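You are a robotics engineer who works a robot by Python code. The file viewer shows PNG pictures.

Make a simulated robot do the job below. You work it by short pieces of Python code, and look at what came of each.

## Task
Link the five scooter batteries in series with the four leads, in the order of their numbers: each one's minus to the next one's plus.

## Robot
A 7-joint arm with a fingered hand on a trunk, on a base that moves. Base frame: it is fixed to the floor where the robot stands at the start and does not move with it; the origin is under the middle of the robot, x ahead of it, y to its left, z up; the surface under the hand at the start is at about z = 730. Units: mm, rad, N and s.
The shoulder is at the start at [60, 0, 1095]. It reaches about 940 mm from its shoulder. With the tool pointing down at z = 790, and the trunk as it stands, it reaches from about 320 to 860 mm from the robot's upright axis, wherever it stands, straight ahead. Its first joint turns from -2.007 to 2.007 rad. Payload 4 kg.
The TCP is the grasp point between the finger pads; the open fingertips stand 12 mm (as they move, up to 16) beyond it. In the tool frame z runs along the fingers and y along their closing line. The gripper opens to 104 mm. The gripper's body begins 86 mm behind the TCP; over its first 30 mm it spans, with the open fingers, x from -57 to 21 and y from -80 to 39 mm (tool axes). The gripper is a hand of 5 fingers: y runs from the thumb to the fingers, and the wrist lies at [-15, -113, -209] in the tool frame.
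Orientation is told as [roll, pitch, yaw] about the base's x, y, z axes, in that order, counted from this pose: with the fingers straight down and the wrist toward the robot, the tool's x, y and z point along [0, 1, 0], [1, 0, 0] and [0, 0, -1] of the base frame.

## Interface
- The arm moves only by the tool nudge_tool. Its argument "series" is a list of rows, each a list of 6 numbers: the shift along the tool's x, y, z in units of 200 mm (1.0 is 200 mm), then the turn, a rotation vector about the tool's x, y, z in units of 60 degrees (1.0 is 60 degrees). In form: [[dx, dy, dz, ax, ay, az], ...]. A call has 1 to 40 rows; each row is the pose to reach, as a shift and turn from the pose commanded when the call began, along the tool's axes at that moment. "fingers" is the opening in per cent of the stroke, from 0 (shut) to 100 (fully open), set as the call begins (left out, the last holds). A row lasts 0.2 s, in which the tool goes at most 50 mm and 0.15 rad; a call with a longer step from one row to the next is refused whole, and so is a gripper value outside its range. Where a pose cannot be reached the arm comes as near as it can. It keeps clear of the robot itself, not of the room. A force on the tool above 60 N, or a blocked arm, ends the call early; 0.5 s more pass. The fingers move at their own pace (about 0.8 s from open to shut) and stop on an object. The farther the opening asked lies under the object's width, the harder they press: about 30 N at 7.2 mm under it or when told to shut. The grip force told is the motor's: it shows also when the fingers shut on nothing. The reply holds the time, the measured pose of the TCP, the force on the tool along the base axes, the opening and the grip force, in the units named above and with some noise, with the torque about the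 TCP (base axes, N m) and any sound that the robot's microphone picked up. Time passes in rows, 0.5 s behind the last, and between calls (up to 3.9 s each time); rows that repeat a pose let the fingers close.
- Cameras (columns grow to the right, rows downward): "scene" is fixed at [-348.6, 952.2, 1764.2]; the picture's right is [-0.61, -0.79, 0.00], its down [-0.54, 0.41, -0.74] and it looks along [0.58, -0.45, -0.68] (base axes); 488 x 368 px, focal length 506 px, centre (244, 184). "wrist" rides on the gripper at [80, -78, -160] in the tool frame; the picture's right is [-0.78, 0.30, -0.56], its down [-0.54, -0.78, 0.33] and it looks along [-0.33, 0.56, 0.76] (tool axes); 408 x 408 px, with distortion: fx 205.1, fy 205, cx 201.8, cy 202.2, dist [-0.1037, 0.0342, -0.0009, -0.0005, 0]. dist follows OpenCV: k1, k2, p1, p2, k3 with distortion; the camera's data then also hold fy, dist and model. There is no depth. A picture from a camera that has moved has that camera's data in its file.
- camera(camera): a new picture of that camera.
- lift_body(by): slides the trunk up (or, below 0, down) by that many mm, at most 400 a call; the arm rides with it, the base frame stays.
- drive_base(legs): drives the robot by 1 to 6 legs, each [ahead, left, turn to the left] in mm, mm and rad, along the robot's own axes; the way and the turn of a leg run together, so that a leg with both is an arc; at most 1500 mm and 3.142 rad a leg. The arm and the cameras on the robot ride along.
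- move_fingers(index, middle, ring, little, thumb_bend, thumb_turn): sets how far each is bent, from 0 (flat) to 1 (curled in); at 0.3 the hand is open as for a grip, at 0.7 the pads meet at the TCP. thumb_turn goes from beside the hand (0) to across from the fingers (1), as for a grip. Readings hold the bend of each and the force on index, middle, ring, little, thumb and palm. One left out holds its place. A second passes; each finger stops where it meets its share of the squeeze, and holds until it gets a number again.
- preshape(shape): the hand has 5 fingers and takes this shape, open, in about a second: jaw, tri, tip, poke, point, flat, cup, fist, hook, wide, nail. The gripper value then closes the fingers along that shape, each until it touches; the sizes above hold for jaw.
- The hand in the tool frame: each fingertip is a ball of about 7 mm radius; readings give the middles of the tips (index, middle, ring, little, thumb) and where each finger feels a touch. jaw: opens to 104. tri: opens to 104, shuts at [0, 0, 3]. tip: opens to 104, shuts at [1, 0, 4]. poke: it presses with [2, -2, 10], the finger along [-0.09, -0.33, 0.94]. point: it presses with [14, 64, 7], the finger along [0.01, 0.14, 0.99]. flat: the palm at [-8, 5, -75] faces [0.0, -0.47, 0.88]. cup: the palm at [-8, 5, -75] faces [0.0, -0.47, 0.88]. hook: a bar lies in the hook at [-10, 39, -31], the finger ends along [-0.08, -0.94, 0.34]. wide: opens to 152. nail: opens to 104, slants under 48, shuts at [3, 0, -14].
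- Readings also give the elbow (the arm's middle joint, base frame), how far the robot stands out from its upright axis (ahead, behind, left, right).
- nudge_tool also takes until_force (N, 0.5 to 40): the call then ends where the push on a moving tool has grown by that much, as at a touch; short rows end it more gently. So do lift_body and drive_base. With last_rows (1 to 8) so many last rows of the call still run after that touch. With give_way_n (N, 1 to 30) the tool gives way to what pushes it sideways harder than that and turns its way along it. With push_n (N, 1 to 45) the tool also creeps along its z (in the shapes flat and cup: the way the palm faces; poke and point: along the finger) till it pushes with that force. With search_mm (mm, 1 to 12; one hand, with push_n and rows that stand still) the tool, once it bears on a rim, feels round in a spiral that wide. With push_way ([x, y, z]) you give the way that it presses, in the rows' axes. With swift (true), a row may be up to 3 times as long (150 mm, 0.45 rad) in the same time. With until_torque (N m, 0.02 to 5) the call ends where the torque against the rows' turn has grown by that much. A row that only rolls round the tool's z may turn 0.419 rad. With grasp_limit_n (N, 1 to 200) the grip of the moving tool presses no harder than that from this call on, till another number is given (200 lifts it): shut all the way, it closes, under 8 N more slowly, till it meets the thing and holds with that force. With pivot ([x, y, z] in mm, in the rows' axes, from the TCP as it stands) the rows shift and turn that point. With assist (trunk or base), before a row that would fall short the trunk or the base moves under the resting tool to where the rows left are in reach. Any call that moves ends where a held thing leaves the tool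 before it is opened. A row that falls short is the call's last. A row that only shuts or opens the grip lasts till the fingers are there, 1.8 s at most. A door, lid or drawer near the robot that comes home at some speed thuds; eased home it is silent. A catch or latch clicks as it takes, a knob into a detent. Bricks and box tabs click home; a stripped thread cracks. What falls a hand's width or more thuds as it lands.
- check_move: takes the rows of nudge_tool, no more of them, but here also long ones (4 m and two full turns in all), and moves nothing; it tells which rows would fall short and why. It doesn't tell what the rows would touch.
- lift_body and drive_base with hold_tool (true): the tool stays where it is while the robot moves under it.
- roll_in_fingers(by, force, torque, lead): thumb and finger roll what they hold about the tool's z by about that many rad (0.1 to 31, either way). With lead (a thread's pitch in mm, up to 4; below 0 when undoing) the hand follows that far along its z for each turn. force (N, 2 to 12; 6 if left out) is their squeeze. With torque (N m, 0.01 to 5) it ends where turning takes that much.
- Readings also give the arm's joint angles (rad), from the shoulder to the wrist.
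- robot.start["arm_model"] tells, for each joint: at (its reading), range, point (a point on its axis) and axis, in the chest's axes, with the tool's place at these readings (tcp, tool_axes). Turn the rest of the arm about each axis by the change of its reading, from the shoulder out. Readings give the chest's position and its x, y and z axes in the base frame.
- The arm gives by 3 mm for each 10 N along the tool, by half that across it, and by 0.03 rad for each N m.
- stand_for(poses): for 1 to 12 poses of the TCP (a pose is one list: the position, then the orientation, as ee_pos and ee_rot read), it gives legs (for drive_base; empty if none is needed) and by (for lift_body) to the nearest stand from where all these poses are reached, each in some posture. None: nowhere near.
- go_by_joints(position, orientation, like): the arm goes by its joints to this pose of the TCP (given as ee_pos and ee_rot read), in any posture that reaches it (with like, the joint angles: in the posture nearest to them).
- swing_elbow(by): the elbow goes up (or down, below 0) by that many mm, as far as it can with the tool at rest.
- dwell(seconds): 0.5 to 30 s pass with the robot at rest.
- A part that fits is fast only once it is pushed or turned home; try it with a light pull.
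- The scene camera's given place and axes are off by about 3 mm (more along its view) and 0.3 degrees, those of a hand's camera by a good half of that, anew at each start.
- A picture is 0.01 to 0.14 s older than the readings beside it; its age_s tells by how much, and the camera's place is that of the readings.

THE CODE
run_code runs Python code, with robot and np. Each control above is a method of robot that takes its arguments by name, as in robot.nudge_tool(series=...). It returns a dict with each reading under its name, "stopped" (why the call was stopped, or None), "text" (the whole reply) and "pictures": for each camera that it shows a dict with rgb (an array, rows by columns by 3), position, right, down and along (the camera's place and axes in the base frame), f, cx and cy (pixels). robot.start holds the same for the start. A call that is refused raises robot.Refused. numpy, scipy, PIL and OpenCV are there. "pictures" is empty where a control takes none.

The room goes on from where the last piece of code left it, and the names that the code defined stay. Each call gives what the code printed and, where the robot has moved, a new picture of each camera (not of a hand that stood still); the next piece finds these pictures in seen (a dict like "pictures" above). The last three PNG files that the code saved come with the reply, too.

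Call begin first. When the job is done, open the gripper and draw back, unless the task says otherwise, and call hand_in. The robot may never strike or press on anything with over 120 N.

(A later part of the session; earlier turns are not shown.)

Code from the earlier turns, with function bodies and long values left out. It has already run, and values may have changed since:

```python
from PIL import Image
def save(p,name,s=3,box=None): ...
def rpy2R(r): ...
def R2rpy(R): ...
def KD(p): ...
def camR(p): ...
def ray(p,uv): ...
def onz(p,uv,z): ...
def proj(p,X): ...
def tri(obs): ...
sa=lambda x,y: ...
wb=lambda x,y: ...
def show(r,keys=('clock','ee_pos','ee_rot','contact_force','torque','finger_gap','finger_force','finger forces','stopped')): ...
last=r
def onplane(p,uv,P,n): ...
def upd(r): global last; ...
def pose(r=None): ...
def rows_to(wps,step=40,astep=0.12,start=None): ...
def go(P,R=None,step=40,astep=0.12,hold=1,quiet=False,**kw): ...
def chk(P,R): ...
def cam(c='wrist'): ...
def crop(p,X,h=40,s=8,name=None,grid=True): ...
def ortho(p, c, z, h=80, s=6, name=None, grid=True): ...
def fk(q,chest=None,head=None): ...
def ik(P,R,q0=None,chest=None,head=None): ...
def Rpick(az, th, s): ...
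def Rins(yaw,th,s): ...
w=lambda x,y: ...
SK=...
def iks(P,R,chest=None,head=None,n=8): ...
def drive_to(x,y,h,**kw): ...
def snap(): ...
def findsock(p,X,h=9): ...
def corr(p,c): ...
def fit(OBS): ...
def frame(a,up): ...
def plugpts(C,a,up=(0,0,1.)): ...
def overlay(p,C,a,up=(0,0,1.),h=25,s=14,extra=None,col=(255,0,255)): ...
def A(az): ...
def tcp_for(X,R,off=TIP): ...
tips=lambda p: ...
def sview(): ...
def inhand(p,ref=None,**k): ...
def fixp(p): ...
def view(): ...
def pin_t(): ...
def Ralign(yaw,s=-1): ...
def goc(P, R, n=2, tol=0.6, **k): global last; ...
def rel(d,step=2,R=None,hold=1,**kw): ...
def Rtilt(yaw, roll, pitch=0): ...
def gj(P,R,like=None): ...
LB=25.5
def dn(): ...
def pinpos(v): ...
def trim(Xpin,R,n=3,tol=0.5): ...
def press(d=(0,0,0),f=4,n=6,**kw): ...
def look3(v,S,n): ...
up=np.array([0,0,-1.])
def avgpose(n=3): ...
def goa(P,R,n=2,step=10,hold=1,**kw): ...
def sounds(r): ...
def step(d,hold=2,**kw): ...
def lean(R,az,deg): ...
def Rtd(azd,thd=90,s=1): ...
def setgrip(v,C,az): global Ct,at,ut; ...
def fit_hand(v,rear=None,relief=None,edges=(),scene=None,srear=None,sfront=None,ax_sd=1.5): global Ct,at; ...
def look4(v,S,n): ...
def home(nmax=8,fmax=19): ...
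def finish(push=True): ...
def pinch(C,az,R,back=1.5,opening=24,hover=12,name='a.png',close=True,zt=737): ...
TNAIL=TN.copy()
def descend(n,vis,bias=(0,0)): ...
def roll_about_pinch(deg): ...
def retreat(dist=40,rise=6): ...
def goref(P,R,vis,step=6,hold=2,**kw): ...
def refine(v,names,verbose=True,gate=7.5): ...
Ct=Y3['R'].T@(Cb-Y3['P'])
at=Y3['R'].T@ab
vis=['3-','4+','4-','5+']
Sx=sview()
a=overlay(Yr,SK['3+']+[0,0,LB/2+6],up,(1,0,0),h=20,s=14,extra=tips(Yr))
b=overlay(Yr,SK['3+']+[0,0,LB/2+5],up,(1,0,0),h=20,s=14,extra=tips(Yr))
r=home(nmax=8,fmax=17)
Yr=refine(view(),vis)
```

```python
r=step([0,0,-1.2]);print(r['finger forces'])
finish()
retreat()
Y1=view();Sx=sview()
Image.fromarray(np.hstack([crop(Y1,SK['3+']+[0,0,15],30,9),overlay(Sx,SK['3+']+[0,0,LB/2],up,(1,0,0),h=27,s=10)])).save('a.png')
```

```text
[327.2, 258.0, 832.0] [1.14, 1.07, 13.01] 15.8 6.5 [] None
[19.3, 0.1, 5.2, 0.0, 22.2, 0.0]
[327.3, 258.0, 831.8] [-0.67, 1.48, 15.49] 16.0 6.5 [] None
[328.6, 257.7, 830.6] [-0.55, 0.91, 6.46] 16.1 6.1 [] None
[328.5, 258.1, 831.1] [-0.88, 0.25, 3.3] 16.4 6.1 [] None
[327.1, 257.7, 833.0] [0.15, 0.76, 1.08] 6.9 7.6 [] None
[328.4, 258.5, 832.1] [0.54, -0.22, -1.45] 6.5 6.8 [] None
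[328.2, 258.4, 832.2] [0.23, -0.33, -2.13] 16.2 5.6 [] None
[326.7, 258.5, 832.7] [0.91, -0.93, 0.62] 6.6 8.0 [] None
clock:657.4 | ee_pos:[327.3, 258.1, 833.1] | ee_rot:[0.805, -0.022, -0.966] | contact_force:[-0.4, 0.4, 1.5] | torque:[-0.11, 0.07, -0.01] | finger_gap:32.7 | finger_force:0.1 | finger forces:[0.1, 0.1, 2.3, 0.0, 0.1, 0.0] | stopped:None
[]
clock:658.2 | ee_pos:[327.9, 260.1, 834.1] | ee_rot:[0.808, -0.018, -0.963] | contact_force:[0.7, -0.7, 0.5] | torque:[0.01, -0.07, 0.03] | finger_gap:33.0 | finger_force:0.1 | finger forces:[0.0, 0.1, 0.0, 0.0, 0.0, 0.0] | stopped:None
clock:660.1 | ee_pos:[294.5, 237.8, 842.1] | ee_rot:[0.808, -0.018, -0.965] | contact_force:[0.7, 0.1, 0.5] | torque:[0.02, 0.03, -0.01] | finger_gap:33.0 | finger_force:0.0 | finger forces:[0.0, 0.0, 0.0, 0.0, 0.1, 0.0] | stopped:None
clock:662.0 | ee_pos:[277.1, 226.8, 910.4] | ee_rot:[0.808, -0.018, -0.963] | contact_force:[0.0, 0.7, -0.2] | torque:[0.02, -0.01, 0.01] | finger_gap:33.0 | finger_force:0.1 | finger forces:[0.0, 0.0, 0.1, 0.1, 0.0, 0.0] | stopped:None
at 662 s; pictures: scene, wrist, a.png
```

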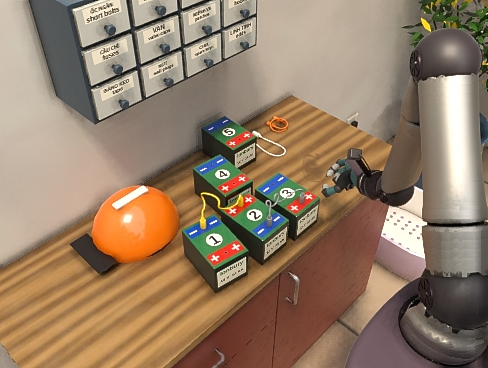

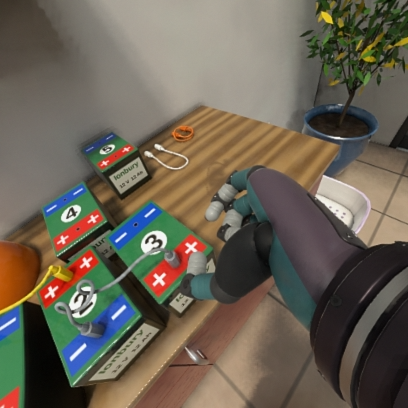

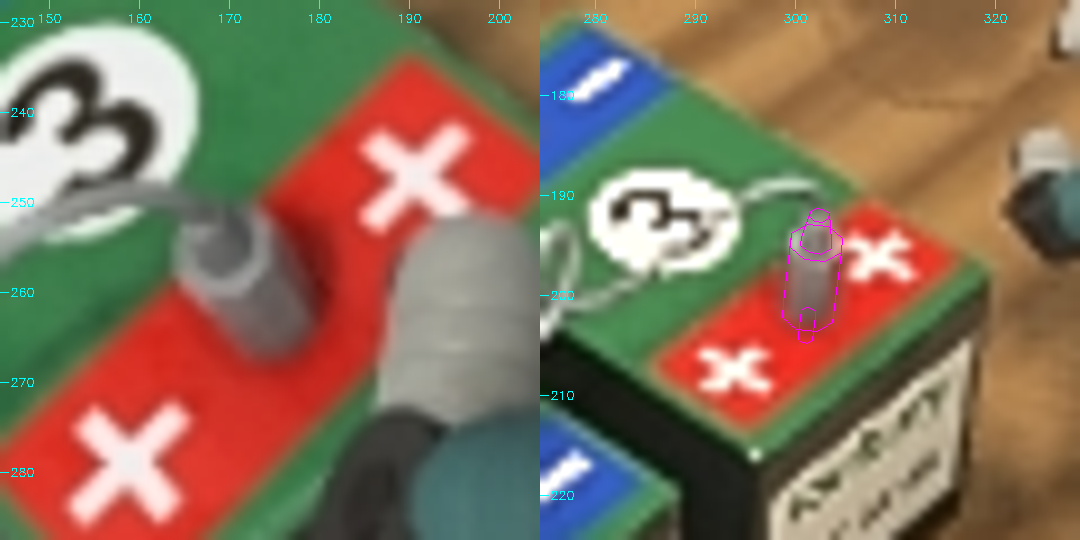

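```python
go([250,260,1000],rpy2R([0.5,0,-0.7]),quiet=True)
gj([210,400,1020],rpy2R([0,0,0.147]),[0,0.5,0,2.1,0,0,0])
drive_to(-35,10,0.147)
go([560,0,950],rpy2R([0,0,0.3]),quiet=True)
go([730,-60,830],rpy2R([0,0,0.3]),hold=3);print(last['joint angles'],last['elbow'])
Y1=view()
ortho(Y1,(720,10),737,70,7,'a.png');
```

```text
ik [ 0.36  0.08  0.08  2.25  0.72  0.25 -0.94] 0.04033646464385773
clock:667.1 | ee_pos:[210.3, 401.8, 1019.2] | ee_rot:[-0.003, 0.0, 0.149] | contact_force:[0.0, 0.1, -0.3] | torque:[0.0, 0.02, 0.01] | finger_gap:33.0 | finger_force:0.1 | finger forces:[0.1, 0.1, 0.0, 0.0, 0.0, 0.0] | stopped:None
[0.38, 0.077, 0.099, 2.246, 0.712, 0.251, -0.932] [-149.9, 400.6, 1469.1]
[-40.7, 12.1, 0.134]
clock:669.9 | ee_pos:[408.7, 12.4, 1021.1] | ee_rot:[-0.002, 0.0, 0.14] | contact_force:[-0.1, 0.2, -0.7] | torque:[0.0, -0.03, 0.06] | finger_gap:33.0 | finger_force:0.0 | finger forces:[0.1, 0.1, 0.0, 0.0, 0.1, 0.1] | stopped:None
clock:673.5 | ee_pos:[730.6, -59.2, 830.1] | ee_rot:[-0.002, 0.002, 0.306] | contact_force:[-0.6, -0.4, 0.7] | torque:[0.0, -0.02, 0.03] | finger_gap:33.0 | finger_force:0.0 | finger forces:[0.0, 0.0, 0.0, 0.0, 0.0, 0.0] | stopped:None
[0.342, 1.229, -0.012, 0.937, 0.696, 0.494, -1.054] [340.0, -45.4, 1238.3]
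at 673 s; pictures: scene, wrist, a.png
```

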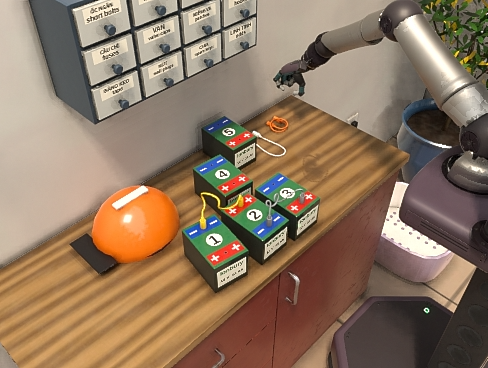

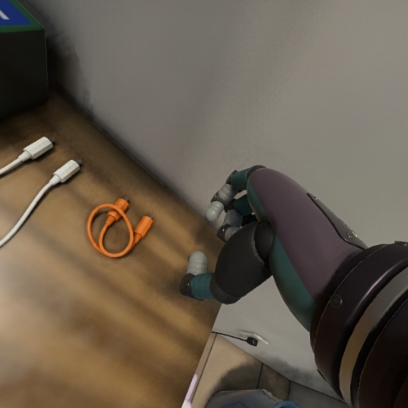

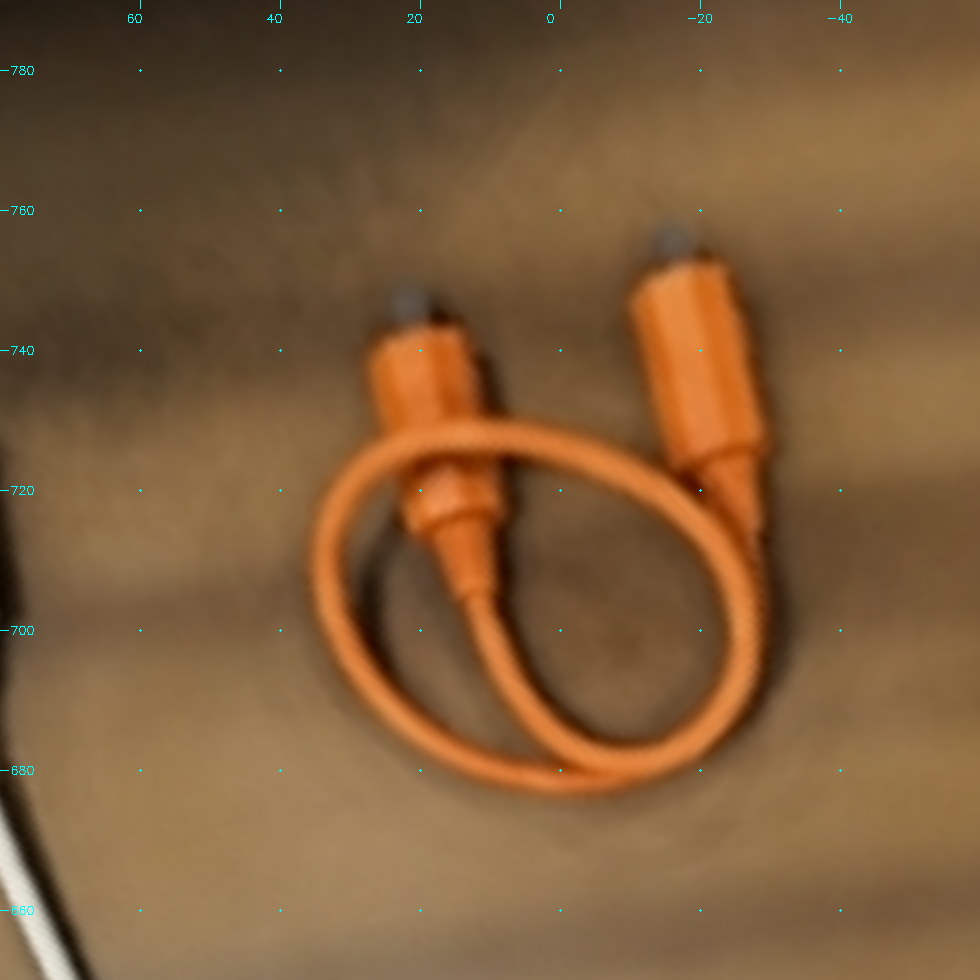

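```python
go([640,-60,880],rpy2R([0,0,0.8]),quiet=True)
upd(robot.preshape(shape='tip'));upd(robot.nudge_tool(series=[[0]*6]*3,fingers=22));TN=np.array([0,0,3.3])
az=11;C=np.array([736.3,-19.3,737.]);Rp=Rtd(az,52,-1)
q,e=ik(tcp_for(C,Rp,TN),Rp,[0.5,1.3,0,1,-1,-0.8,-1]);print(q,e,fk(q)[2][[3,5]])
gj(tcp_for(C+[-60,0,130],Rp,TN),Rp,q)
go(tcp_for(C+[-3,0,40],Rp,TN),Rp,step=12,hold=3);print(last['joint angles'],last['elbow'])
Y2=view();Sx=sview()
Image.fromarray(np.hstack([overlay(Y1,C,A(az),h=20,s=14),overlay(Y2,C,A(az),h=28,s=10),overlay(Sx,C,A(az),h=14,s=20)])).save('a.png')
```

```text
[ 0.29  1.66 -0.46  0.5  -1.62 -1.19  0.27] 0.02351432441871972 [[ 363.62  -33.84 1090.12]
 [ 641.09 -153.49  913.63]]
ik [ 0.19  1.2  -0.48  1.12 -1.63 -1.26  0.1 ] 0.006297482531104433
clock:682.0 | ee_pos:[674.4, -19.9, 869.6] | ee_rot:[-0.663, -0.002, 1.764] | contact_force:[-0.4, -0.8, -0.5] | torque:[-0.02, 0.01, 0.01] | finger_gap:22.4 | finger_force:0.1 | finger forces:[0.1, 0.0, 0.1, 0.0, 0.1, 0.0] | stopped:None
[0.192, 1.194, -0.478, 1.122, -1.637, -1.262, 0.096] [343.2, 3.3, 1247.5]
clock:684.5 | ee_pos:[730.6, -21.6, 779.3] | ee_rot:[-0.663, -0.002, 1.764] | contact_force:[-0.7, 1.5, 0.3] | torque:[-0.02, 0.01, 0.01] | finger_gap:22.4 | finger_force:0.0 | finger forces:[0.0, 0.0, 0.0, 0.1, 0.1, 0.1] | stopped:None
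[0.267, 1.529, -0.461, 0.656, -1.618, -1.216, 0.239] [368.0, -22.3, 1131.4]
at 685 s; pictures: scene, wrist, a.png
```

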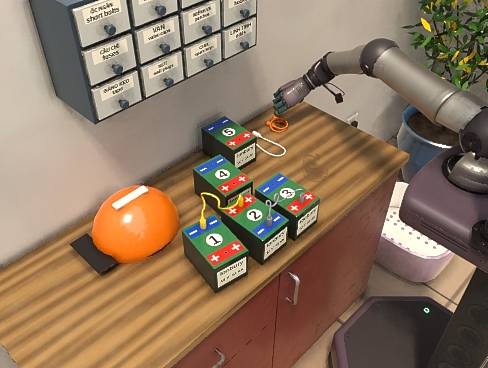

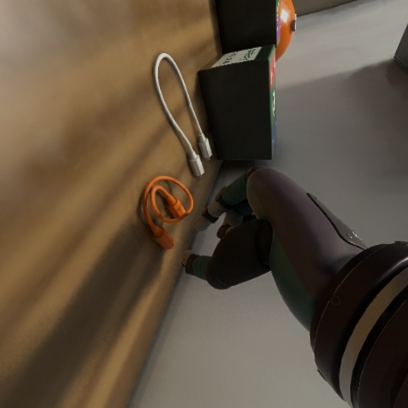

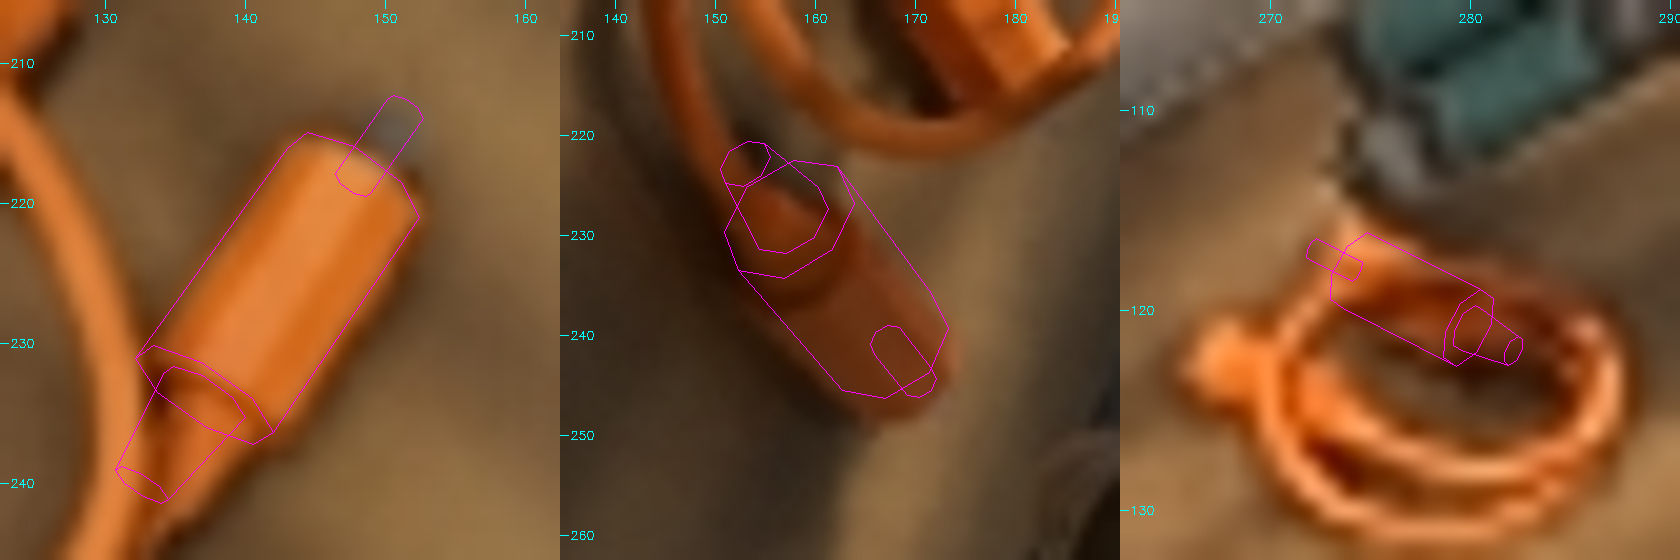

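```python
C=np.array([737.5,-21.7,737.])
v=pinch(C,az,Rp,back=-1.0,opening=22,hover=14,close=False)
Image.fromarray(crop(v,(195,225),45,7)).save('b.png')
```

```text
clock:687.0 | ee_pos:[736.3, -21.0, 753.2] | ee_rot:[-0.663, -0.002, 1.764] | contact_force:[0.3, 0.0, 0.3] | torque:[-0.01, 0.01, 0.0] | finger_gap:22.4 | finger_force:0.0 | finger forces:[0.1, 0.1, 0.1, 0.0, 0.0, 0.0] | stopped:None
clock:689.7 | ee_pos:[736.9, -20.4, 742.6] | ee_rot:[-0.663, -0.004, 1.764] | contact_force:[-0.2, 0.2, 1.0] | torque:[0.0, 0.01, -0.04] | finger_gap:19.2 | finger_force:8.4 | finger forces:[4.0, 0.0, 0.1, 0.0, 4.0, 0.1] | stopped:stopped in row 11: the force on the tool changed by as much as was asked; the commanded pose now lies on the row's line, as far along as the tool got
tips [[734.41  -8.37 738.57]
 [739.81 -33.4  739.54]]
at 690 s; pictures: scene, wrist, a.png, b.png
```

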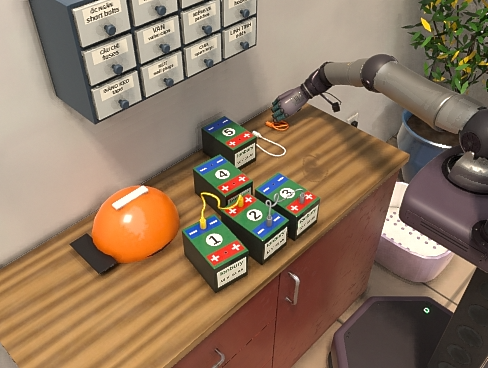

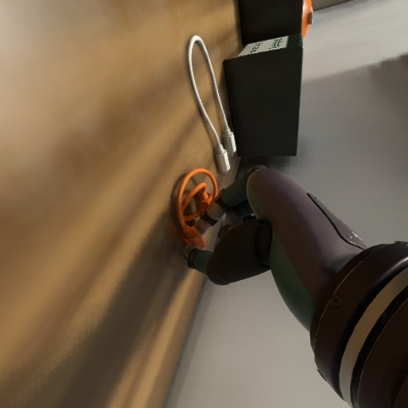

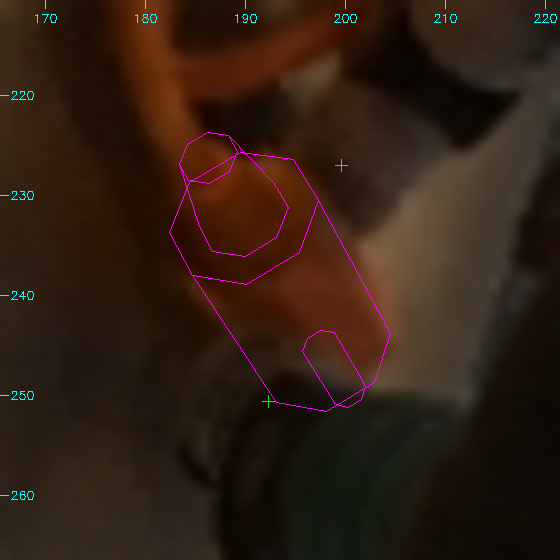

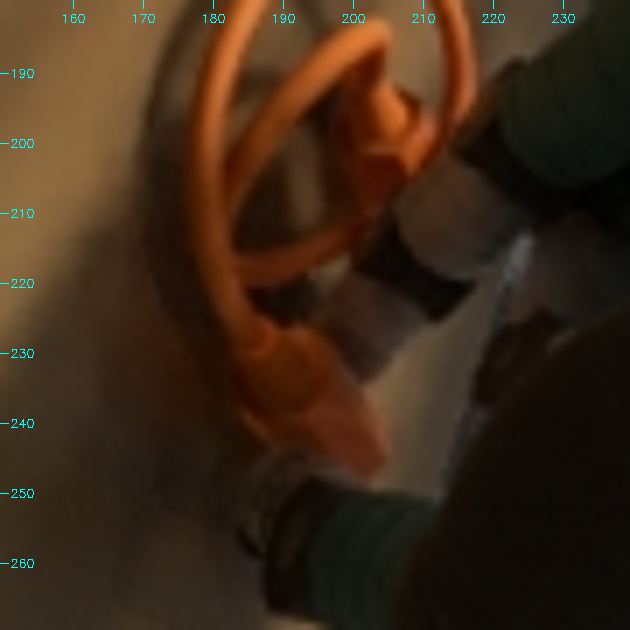

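```python
r=upd(robot.nudge_tool(series=[[0]*6]*5,fingers=0,grasp_limit_n=7));show(r);print(r['fingertips'])
rel([0,0,8],4)
rel([-25,-75,0],10)
Y2=view();Sx=sview()
Image.fromarray(np.hstack([crop(Y2,(190,205),55,5),crop(Sx,(700,-50,745),25,11)])).save('b.png')
```

```text
clock:691.0 | ee_pos:[736.8, -20.4, 743.1] | ee_rot:[-0.663, -0.002, 1.764] | contact_force:[-0.8, 0.3, 1.2] | torque:[0.02, -0.02, 0.01] | finger_gap:12.9 | finger_force:7.1 | finger forces:[5.9, 0.0, 0.0, 0.0, 5.8, 0.0] | stopped:None
[[0.8, 12.2, 4.2], [-7.5, -2.8, -59.1], [-24.6, -4.3, -65.1], [-37.0, -6.4, -70.1], [0.2, -13.5, 3.0]]
clock:691.9 | ee_pos:[736.4, -22.4, 748.7] | ee_rot:[-0.656, 0.004, 1.756] | contact_force:[-1.1, -0.1, -0.5] | torque:[0.0, 0.03, 0.0] | finger_gap:12.3 | finger_force:6.9 | finger forces:[5.5, 0.0, 0.0, 0.0, 5.8, 0.0] | stopped:None
clock:694.1 | ee_pos:[713.6, -95.8, 749.9] | ee_rot:[-0.656, 0.002, 1.757] | contact_force:[-1.3, 0.1, -0.1] | torque:[0.02, -0.02, -0.02] | finger_gap:12.3 | finger_force:7.4 | finger forces:[5.5, 0.0, 0.1, 0.0, 5.8, 0.0] | stopped:None
at 694 s; pictures: scene, wrist, b.png
```

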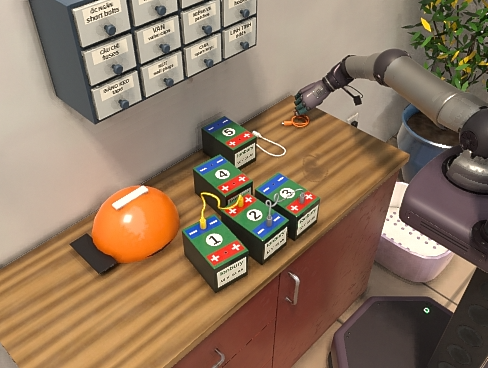

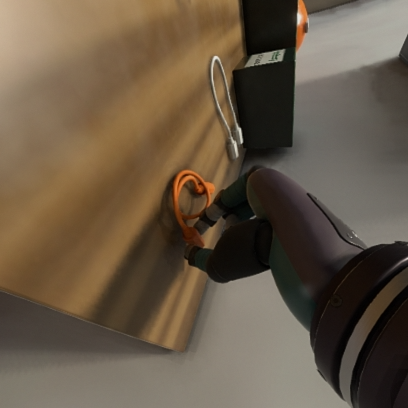

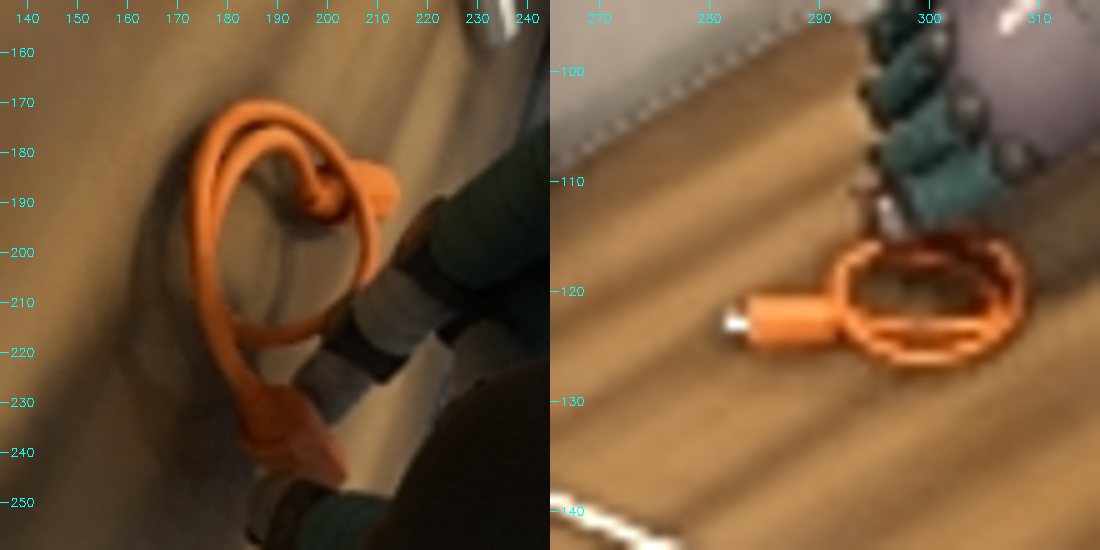

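```python
rel([0,0,-12],1.2,until_force=2)
r=upd(robot.nudge_tool(series=[[0]*6]*3,fingers=24));show(r)
rel([15,3,30],6)
rel([-10,0,60],15)
upd(robot.preshape(shape='nail'));upd(robot.nudge_tool(series=[[0]*6]*3,fingers=24));TN=TNAIL.copy()
go([715,-110,830],rpy2R([0,0,0.7]),hold=3);print(last['joint angles'],last['elbow'])
Y1=view()
ortho(Y1,(700,-70),737,70,7,'a.png');
```

```text
clock:700.8 | ee_pos:[713.5, -95.4, 742.4] | ee_rot:[-0.655, 0.005, 1.755] | contact_force:[-0.5, -0.1, 1.6] | torque:[-0.02, 0.01, -0.02] | finger_gap:12.0 | finger_force:6.5 | finger forces:[5.6, 0.0, 0.0, 0.0, 6.3, 0.0] | stopped:stopped in row 9: the force on the tool changed by as much as was asked; the commanded pose now lies on the row's line, as far along as the tool got
clock:702.1 | ee_pos:[713.6, -95.2, 742.3] | ee_rot:[-0.655, 0.005, 1.755] | contact_force:[-0.7, -0.6, -0.3] | torque:[-0.02, 0.05, -0.02] | finger_gap:28.0 | finger_force:0.1 | finger forces:[0.0, 0.1, 0.1, 0.0, 0.1, 0.0] | stopped:None
clock:703.8 | ee_pos:[727.0, -94.3, 771.3] | ee_rot:[-0.655, 0.005, 1.755] | contact_force:[-0.1, -0.6, -0.5] | torque:[0.0, 0.02, 0.02] | finger_gap:28.0 | finger_force:0.1 | finger forces:[0.0, 0.0, 0.0, 0.1, 0.1, 0.0] | stopped:None
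clock:705.3 | ee_pos:[715.9, -93.8, 832.8] | ee_rot:[-0.655, 0.005, 1.755] | contact_force:[-0.2, 0.4, -0.8] | torque:[0.0, 0.03, 0.02] | finger_gap:28.0 | finger_force:0.1 | finger forces:[0.0, 0.0, 0.0, 0.0, 0.0, 0.0] | stopped:None
clock:711.4 | ee_pos:[715.7, -108.1, 829.8] | ee_rot:[-0.002, -0.008, 0.709] | contact_force:[-0.4, -1.3, -0.5] | torque:[0.04, 0.0, -0.03] | finger_gap:23.7 | finger_force:0.1 | finger forces:[0.0, 0.0, 0.1, 0.1, 0.0, 0.0] | stopped:None
[0.258, 1.428, -0.693, 0.684, -1.679, -1.094, 1.553] [365.1, -19.2, 1169.6]
at 711 s; pictures: scene, wrist, a.png
```

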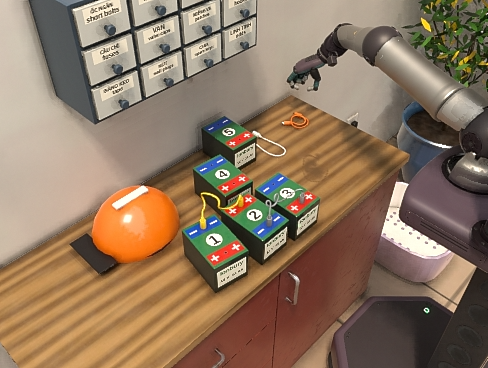

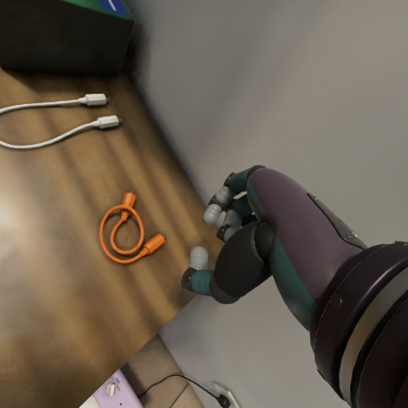

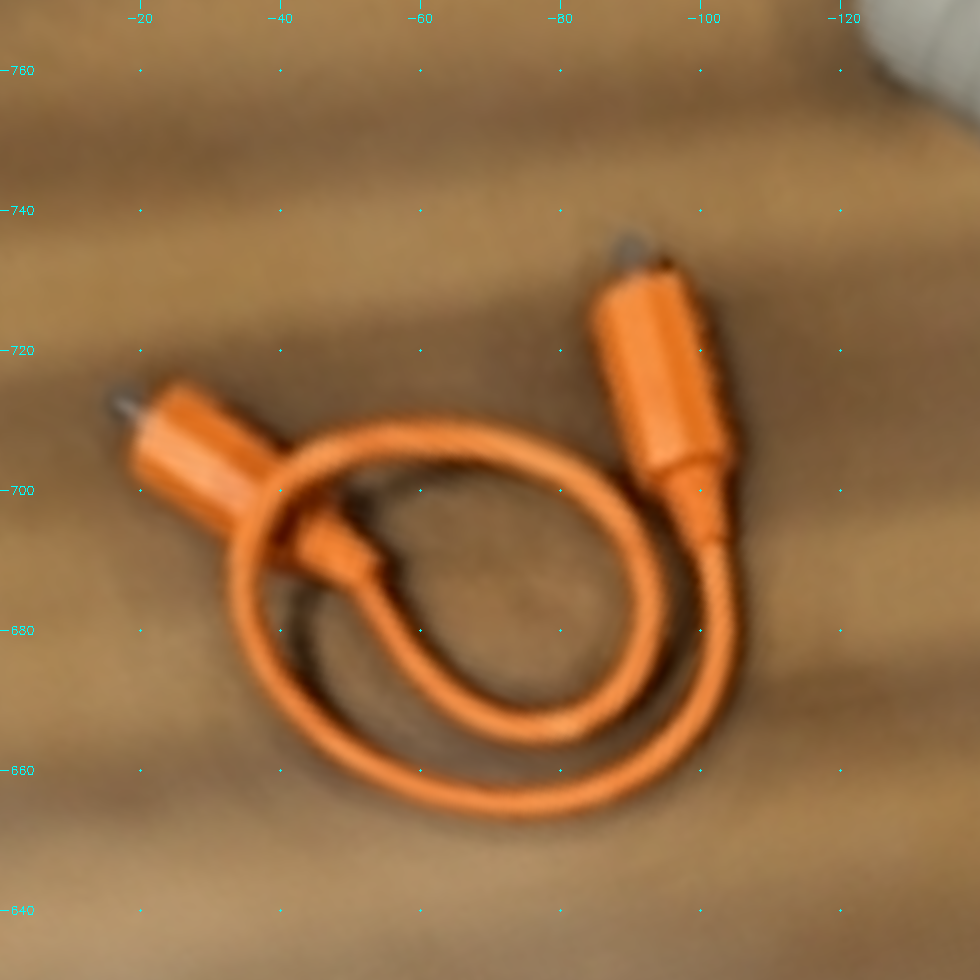

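```python
az=12;C=np.array([716,-94.3,737.]);Rp=Rtd(az,42,-1)
go(tcp_for(C+[0,0,90],Rp,TN),Rp,step=15,quiet=True)
go(tcp_for(C+[3,0,32],Rp,TN),Rp,step=12,hold=3,fingers=20);print(last['joint angles'],last['elbow'])
Y2=view();Sx=sview()
Image.fromarray(np.hstack([overlay(Y1,C,A(az),h=20,s=14),overlay(Y2,C,A(az),h=28,s=10),overlay(Sx,C,A(az),h=14,s=20)])).save('a.png')
```

```text
clock:716.0 | ee_pos:[730.2, -91.4, 761.7] | ee_rot:[-0.839, -0.002, 1.775] | contact_force:[0.4, -0.1, -0.8] | torque:[0.0, 0.02, 0.02] | finger_gap:20.7 | finger_force:0.0 | finger forces:[0.0, 0.1, 0.1, 0.1, 0.0, 0.1] | stopped:None
[0.422, 1.646, -0.461, 0.534, -1.51, -1.274, 0.028] [353.3, -74.7, 1096.4]
at 716 s; pictures: scene, wrist, a.png
```

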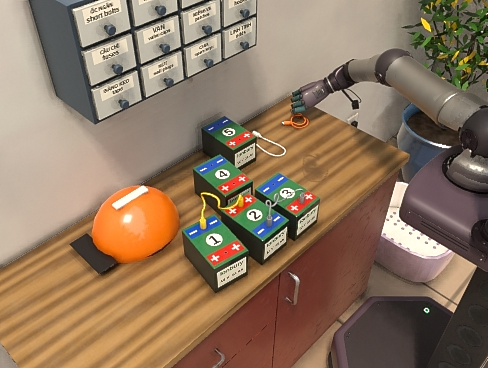

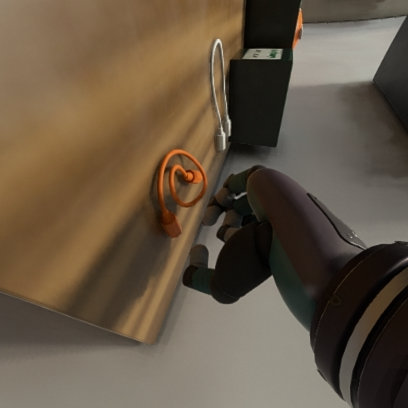

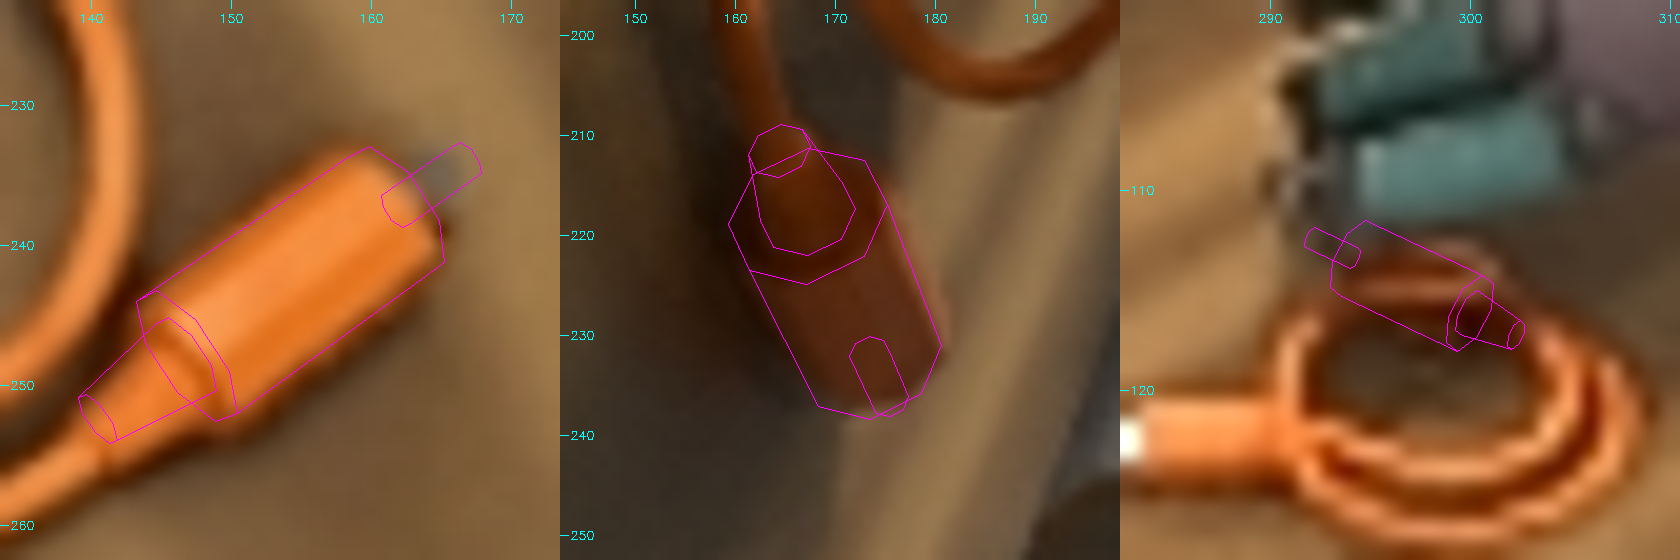

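```python
C=np.array([715.5,-93.8,737.])
v=pinch(C,az,Rp,back=1.0,opening=20,hover=14,close=False)
Image.fromarray(crop(v,(200,220),45,7)).save('b.png')
```

```text
clock:718.0 | ee_pos:[726.5, -91.8, 742.7] | ee_rot:[-0.831, 0.003, 1.782] | contact_force:[-0.3, 0.2, -0.7] | torque:[-0.03, -0.04, 0.0] | finger_gap:20.7 | finger_force:0.0 | finger forces:[0.0, 0.0, 0.1, 0.0, 0.0, 0.0] | stopped:None
clock:720.7 | ee_pos:[727.5, -92.2, 730.0] | ee_rot:[-0.831, 0.004, 1.784] | contact_force:[-0.7, 0.1, 0.3] | torque:[0.0, -0.01, -0.03] | finger_gap:20.9 | finger_force:0.1 | finger forces:[0.0, 0.0, 0.1, 0.1, 0.6, 0.0] | stopped:stopped in row 11: the force on the tool changed by as much as was asked; the commanded pose now lies on the row's line, as far along as the tool got
tips [[ 710.17  -77.42  738.7 ]
 [ 717.69 -112.63  739.07]]
at 721 s; pictures: scene, wrist, a.png, b.png
```

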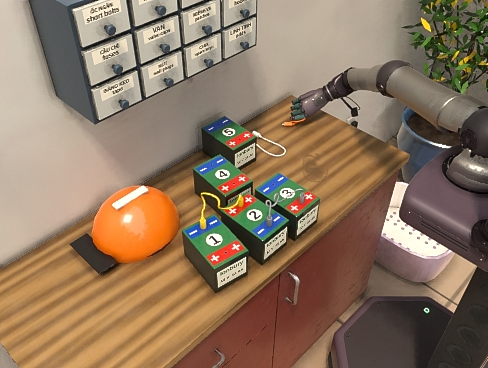

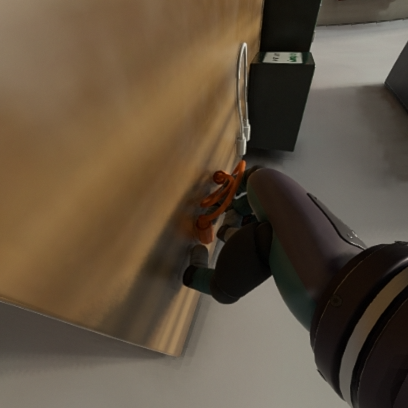

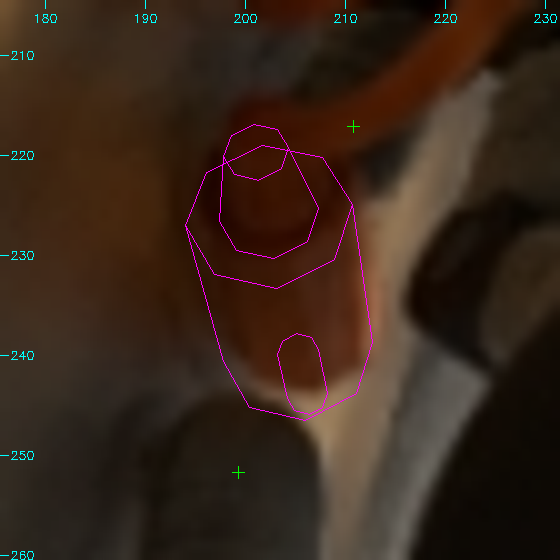

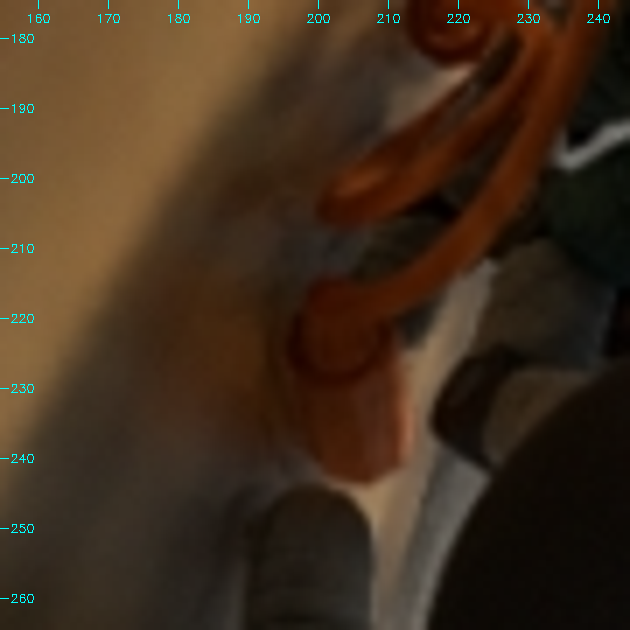

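```python
r=upd(robot.nudge_tool(series=[[0]*6]*8,fingers=0,grasp_limit_n=5,push_n=3,push_way=dn()));show(r);print(r['fingertips'])
v=view();print(tips(v));setgrip(v,C,az)
upd(robot.nudge_tool(series=[[0]*6]*2,fingers=0,grasp_limit_n=12))
rel([-5,0,40],8,hold=1)
Y6=view()
Image.fromarray(np.hstack([inhand(v,h=20,s=14,extra=tips(v)),inhand(Y6,h=20,s=14,extra=tips(Y6)),crop(Y6,(200,215),56,5)])).save('b.png')
```

```text
clock:723.0 | ee_pos:[727.2, -92.5, 730.3] | ee_rot:[-0.831, 0.004, 1.784] | contact_force:[-1.1, 0.9, 4.1] | torque:[0.03, 0.07, -0.01] | finger_gap:10.4 | finger_force:5.6 | finger forces:[7.4, 0.0, 0.1, 0.0, 6.0, 0.0] | stopped:None
[[2.7, 12.0, -14.4], [-8.8, -3.2, -56.6], [-24.9, -4.9, -64.0], [-36.7, -5.6, -69.6], [1.8, -14.1, -15.3]]
[[ 710.91  -83.96  738.42]
 [ 716.36 -109.48  739.8 ]]
[  2.16  -1.35 -11.63] [-0.67  0.    0.74]
clock:725.5 | ee_pos:[723.3, -90.7, 769.2] | ee_rot:[-0.832, 0.004, 1.784] | contact_force:[1.1, -0.2, 0.7] | torque:[-0.01, 0.01, 0.04] | finger_gap:9.1 | finger_force:5.4 | finger forces:[5.5, 0.0, 0.0, 0.0, 5.3, 0.0] | stopped:None
at 726 s; pictures: scene, wrist, b.png
```

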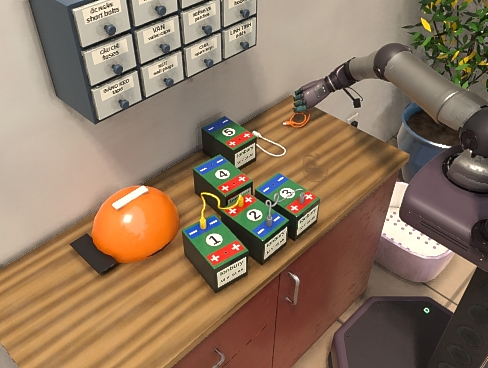

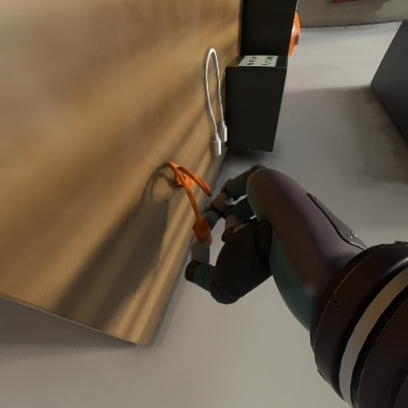

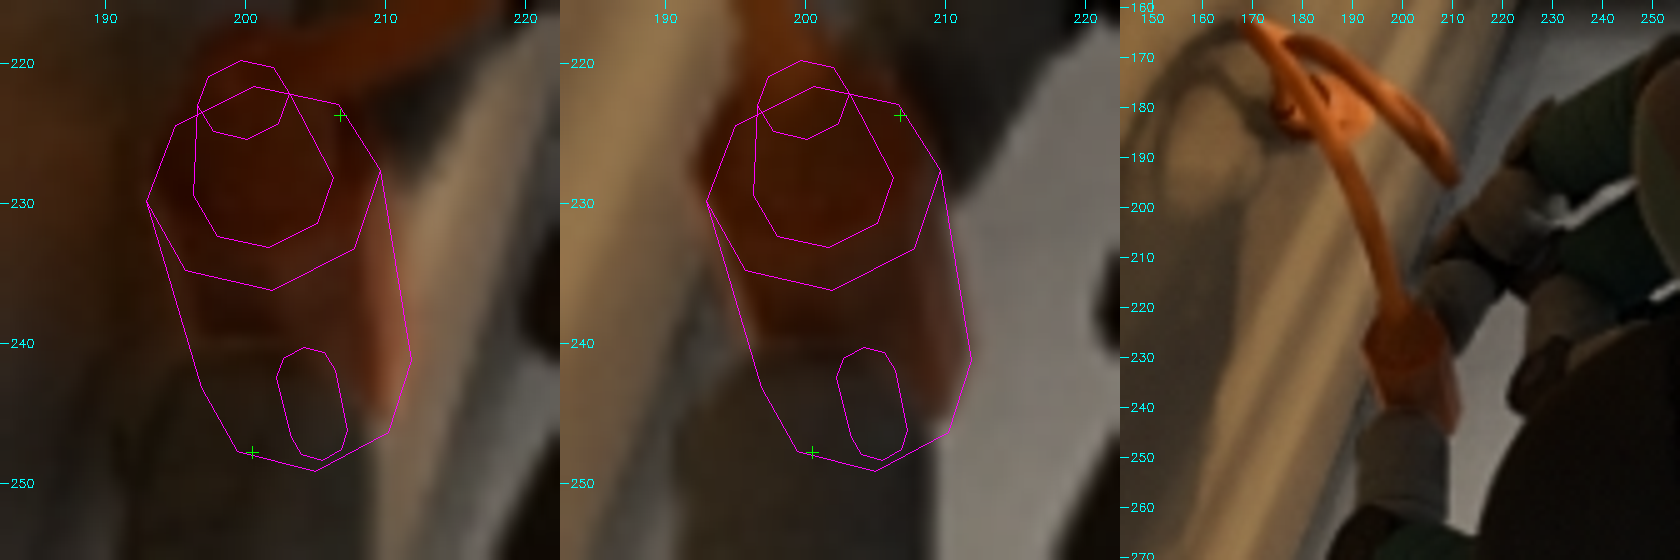

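```python
Ct=Ct-at*2.5
go([660,-70,880],rpy2R([-0.75,0,1.5]),step=15,astep=0.08,quiet=True,hold=0)
go([560,-20,970],rpy2R([-0.2,0,0.7]),step=15,astep=0.08,quiet=True,hold=0)
Ri=Rins(0.16,np.radians(42),-1)
go([480,90,990],Ri,step=15,astep=0.08,hold=6);print(last['joint angles'],last['elbow'],last['fingertips'])
Y7=view();Sx=sview()
Image.fromarray(np.hstack([inhand(Y7,h=20,s=14),crop(Y7,(205,225),56,5),crop(Sx,Y7['P']+[0,0,-20],35,8)])).save('b.png')
```

```text
clock:735.7 | ee_pos:[481.0, 91.7, 989.7] | ee_rot:[0.738, -0.002, 0.156] | contact_force:[0.3, 0.7, 0.0] | torque:[-0.01, 0.0, 0.01] | finger_gap:9.1 | finger_force:5.6 | finger forces:[5.2, 0.1, 0.0, 0.1, 5.2, 0.0] | stopped:None
[-0.056, 0.618, -0.553, 1.977, -1.492, -1.091, 1.777] [218.5, 60.0, 1405.1] [[2.9, 11.1, -12.5], [-9.2, -1.8, -57.6], [-25.2, -3.5, -64.1], [-36.7, -5.6, -69.6], [2.3, -14.1, -15.0]]
at 736 s; pictures: scene, wrist, b.png
```

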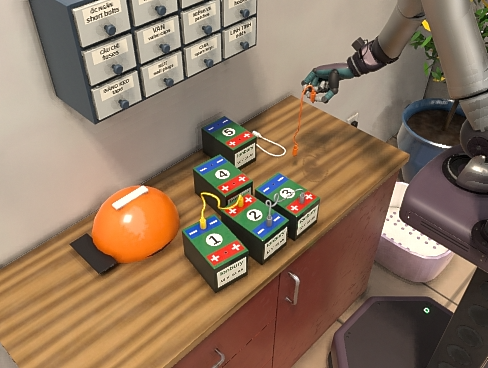

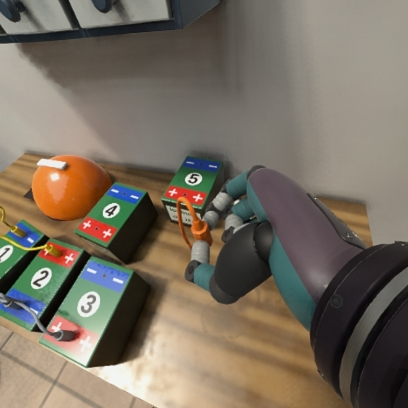

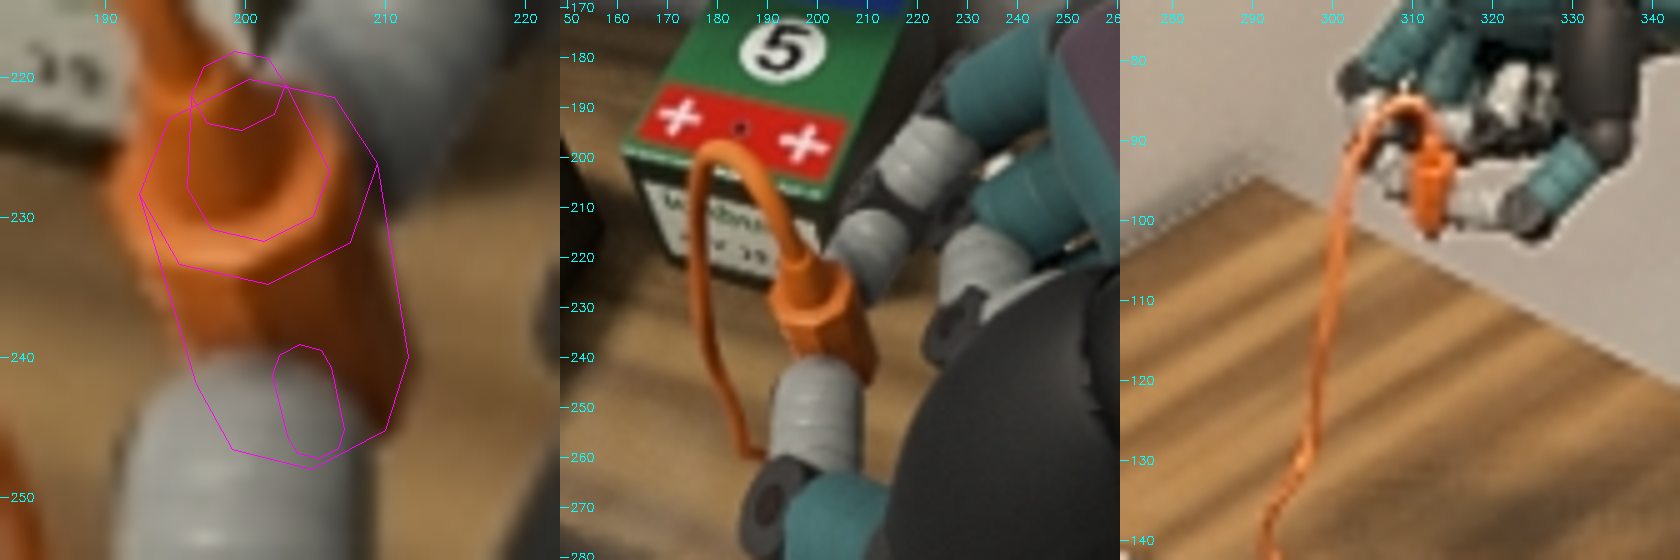

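```python
fit_hand(Y7,rear=(198.7,226.3),relief=(195.2,220.5),edges=[(212,242),(190.3,227.5)])
Xb,e=tri([(Y7,(190,259.5)),(Sx,(296,145))]);print(Xb,e,Xb-Y7['P'])
Ri=Ralign(np.radians(-18));print(R2rpy(Ri))
go([490,160,985],Ri,step=12,astep=0.06,hold=5)
Y7=view();Sx=sview()
Image.fromarray(np.hstack([inhand(Y7,h=20,s=14),crop(Y7,(205,235),56,5),crop(Sx,Y7['P']+[0,0,-110],56,5)])).save('b.png')
```

```text
fit [-0.1   0.37  1.35  0.02 -0.06] res [-0.07  0.37  0.67  0.7  -0.63 -0.37  0.94  1.44 -1.41 -0.22 -1.11] Ct [  4.91  -0.98 -12.65] theta 46.008228544258785 ay 0.02454544494917866 pin [-11.1   -0.43   2.8 ]
[489.42 130.22 855.02] [7.5, 7.5] [   9.56   38.16 -134.72]
[ 0.8   0.02 -0.31]
clock:742.8 | ee_pos:[488.8, 159.6, 985.1] | ee_rot:[0.801, 0.028, -0.309] | contact_force:[0.1, 0.0, -0.6] | torque:[0.01, 0.01, 0.0] | finger_gap:9.1 | finger_force:5.4 | finger forces:[5.3, 0.0, 0.0, 0.0, 5.2, 0.1] | stopped:None
at 743 s; pictures: scene, wrist, b.png
```

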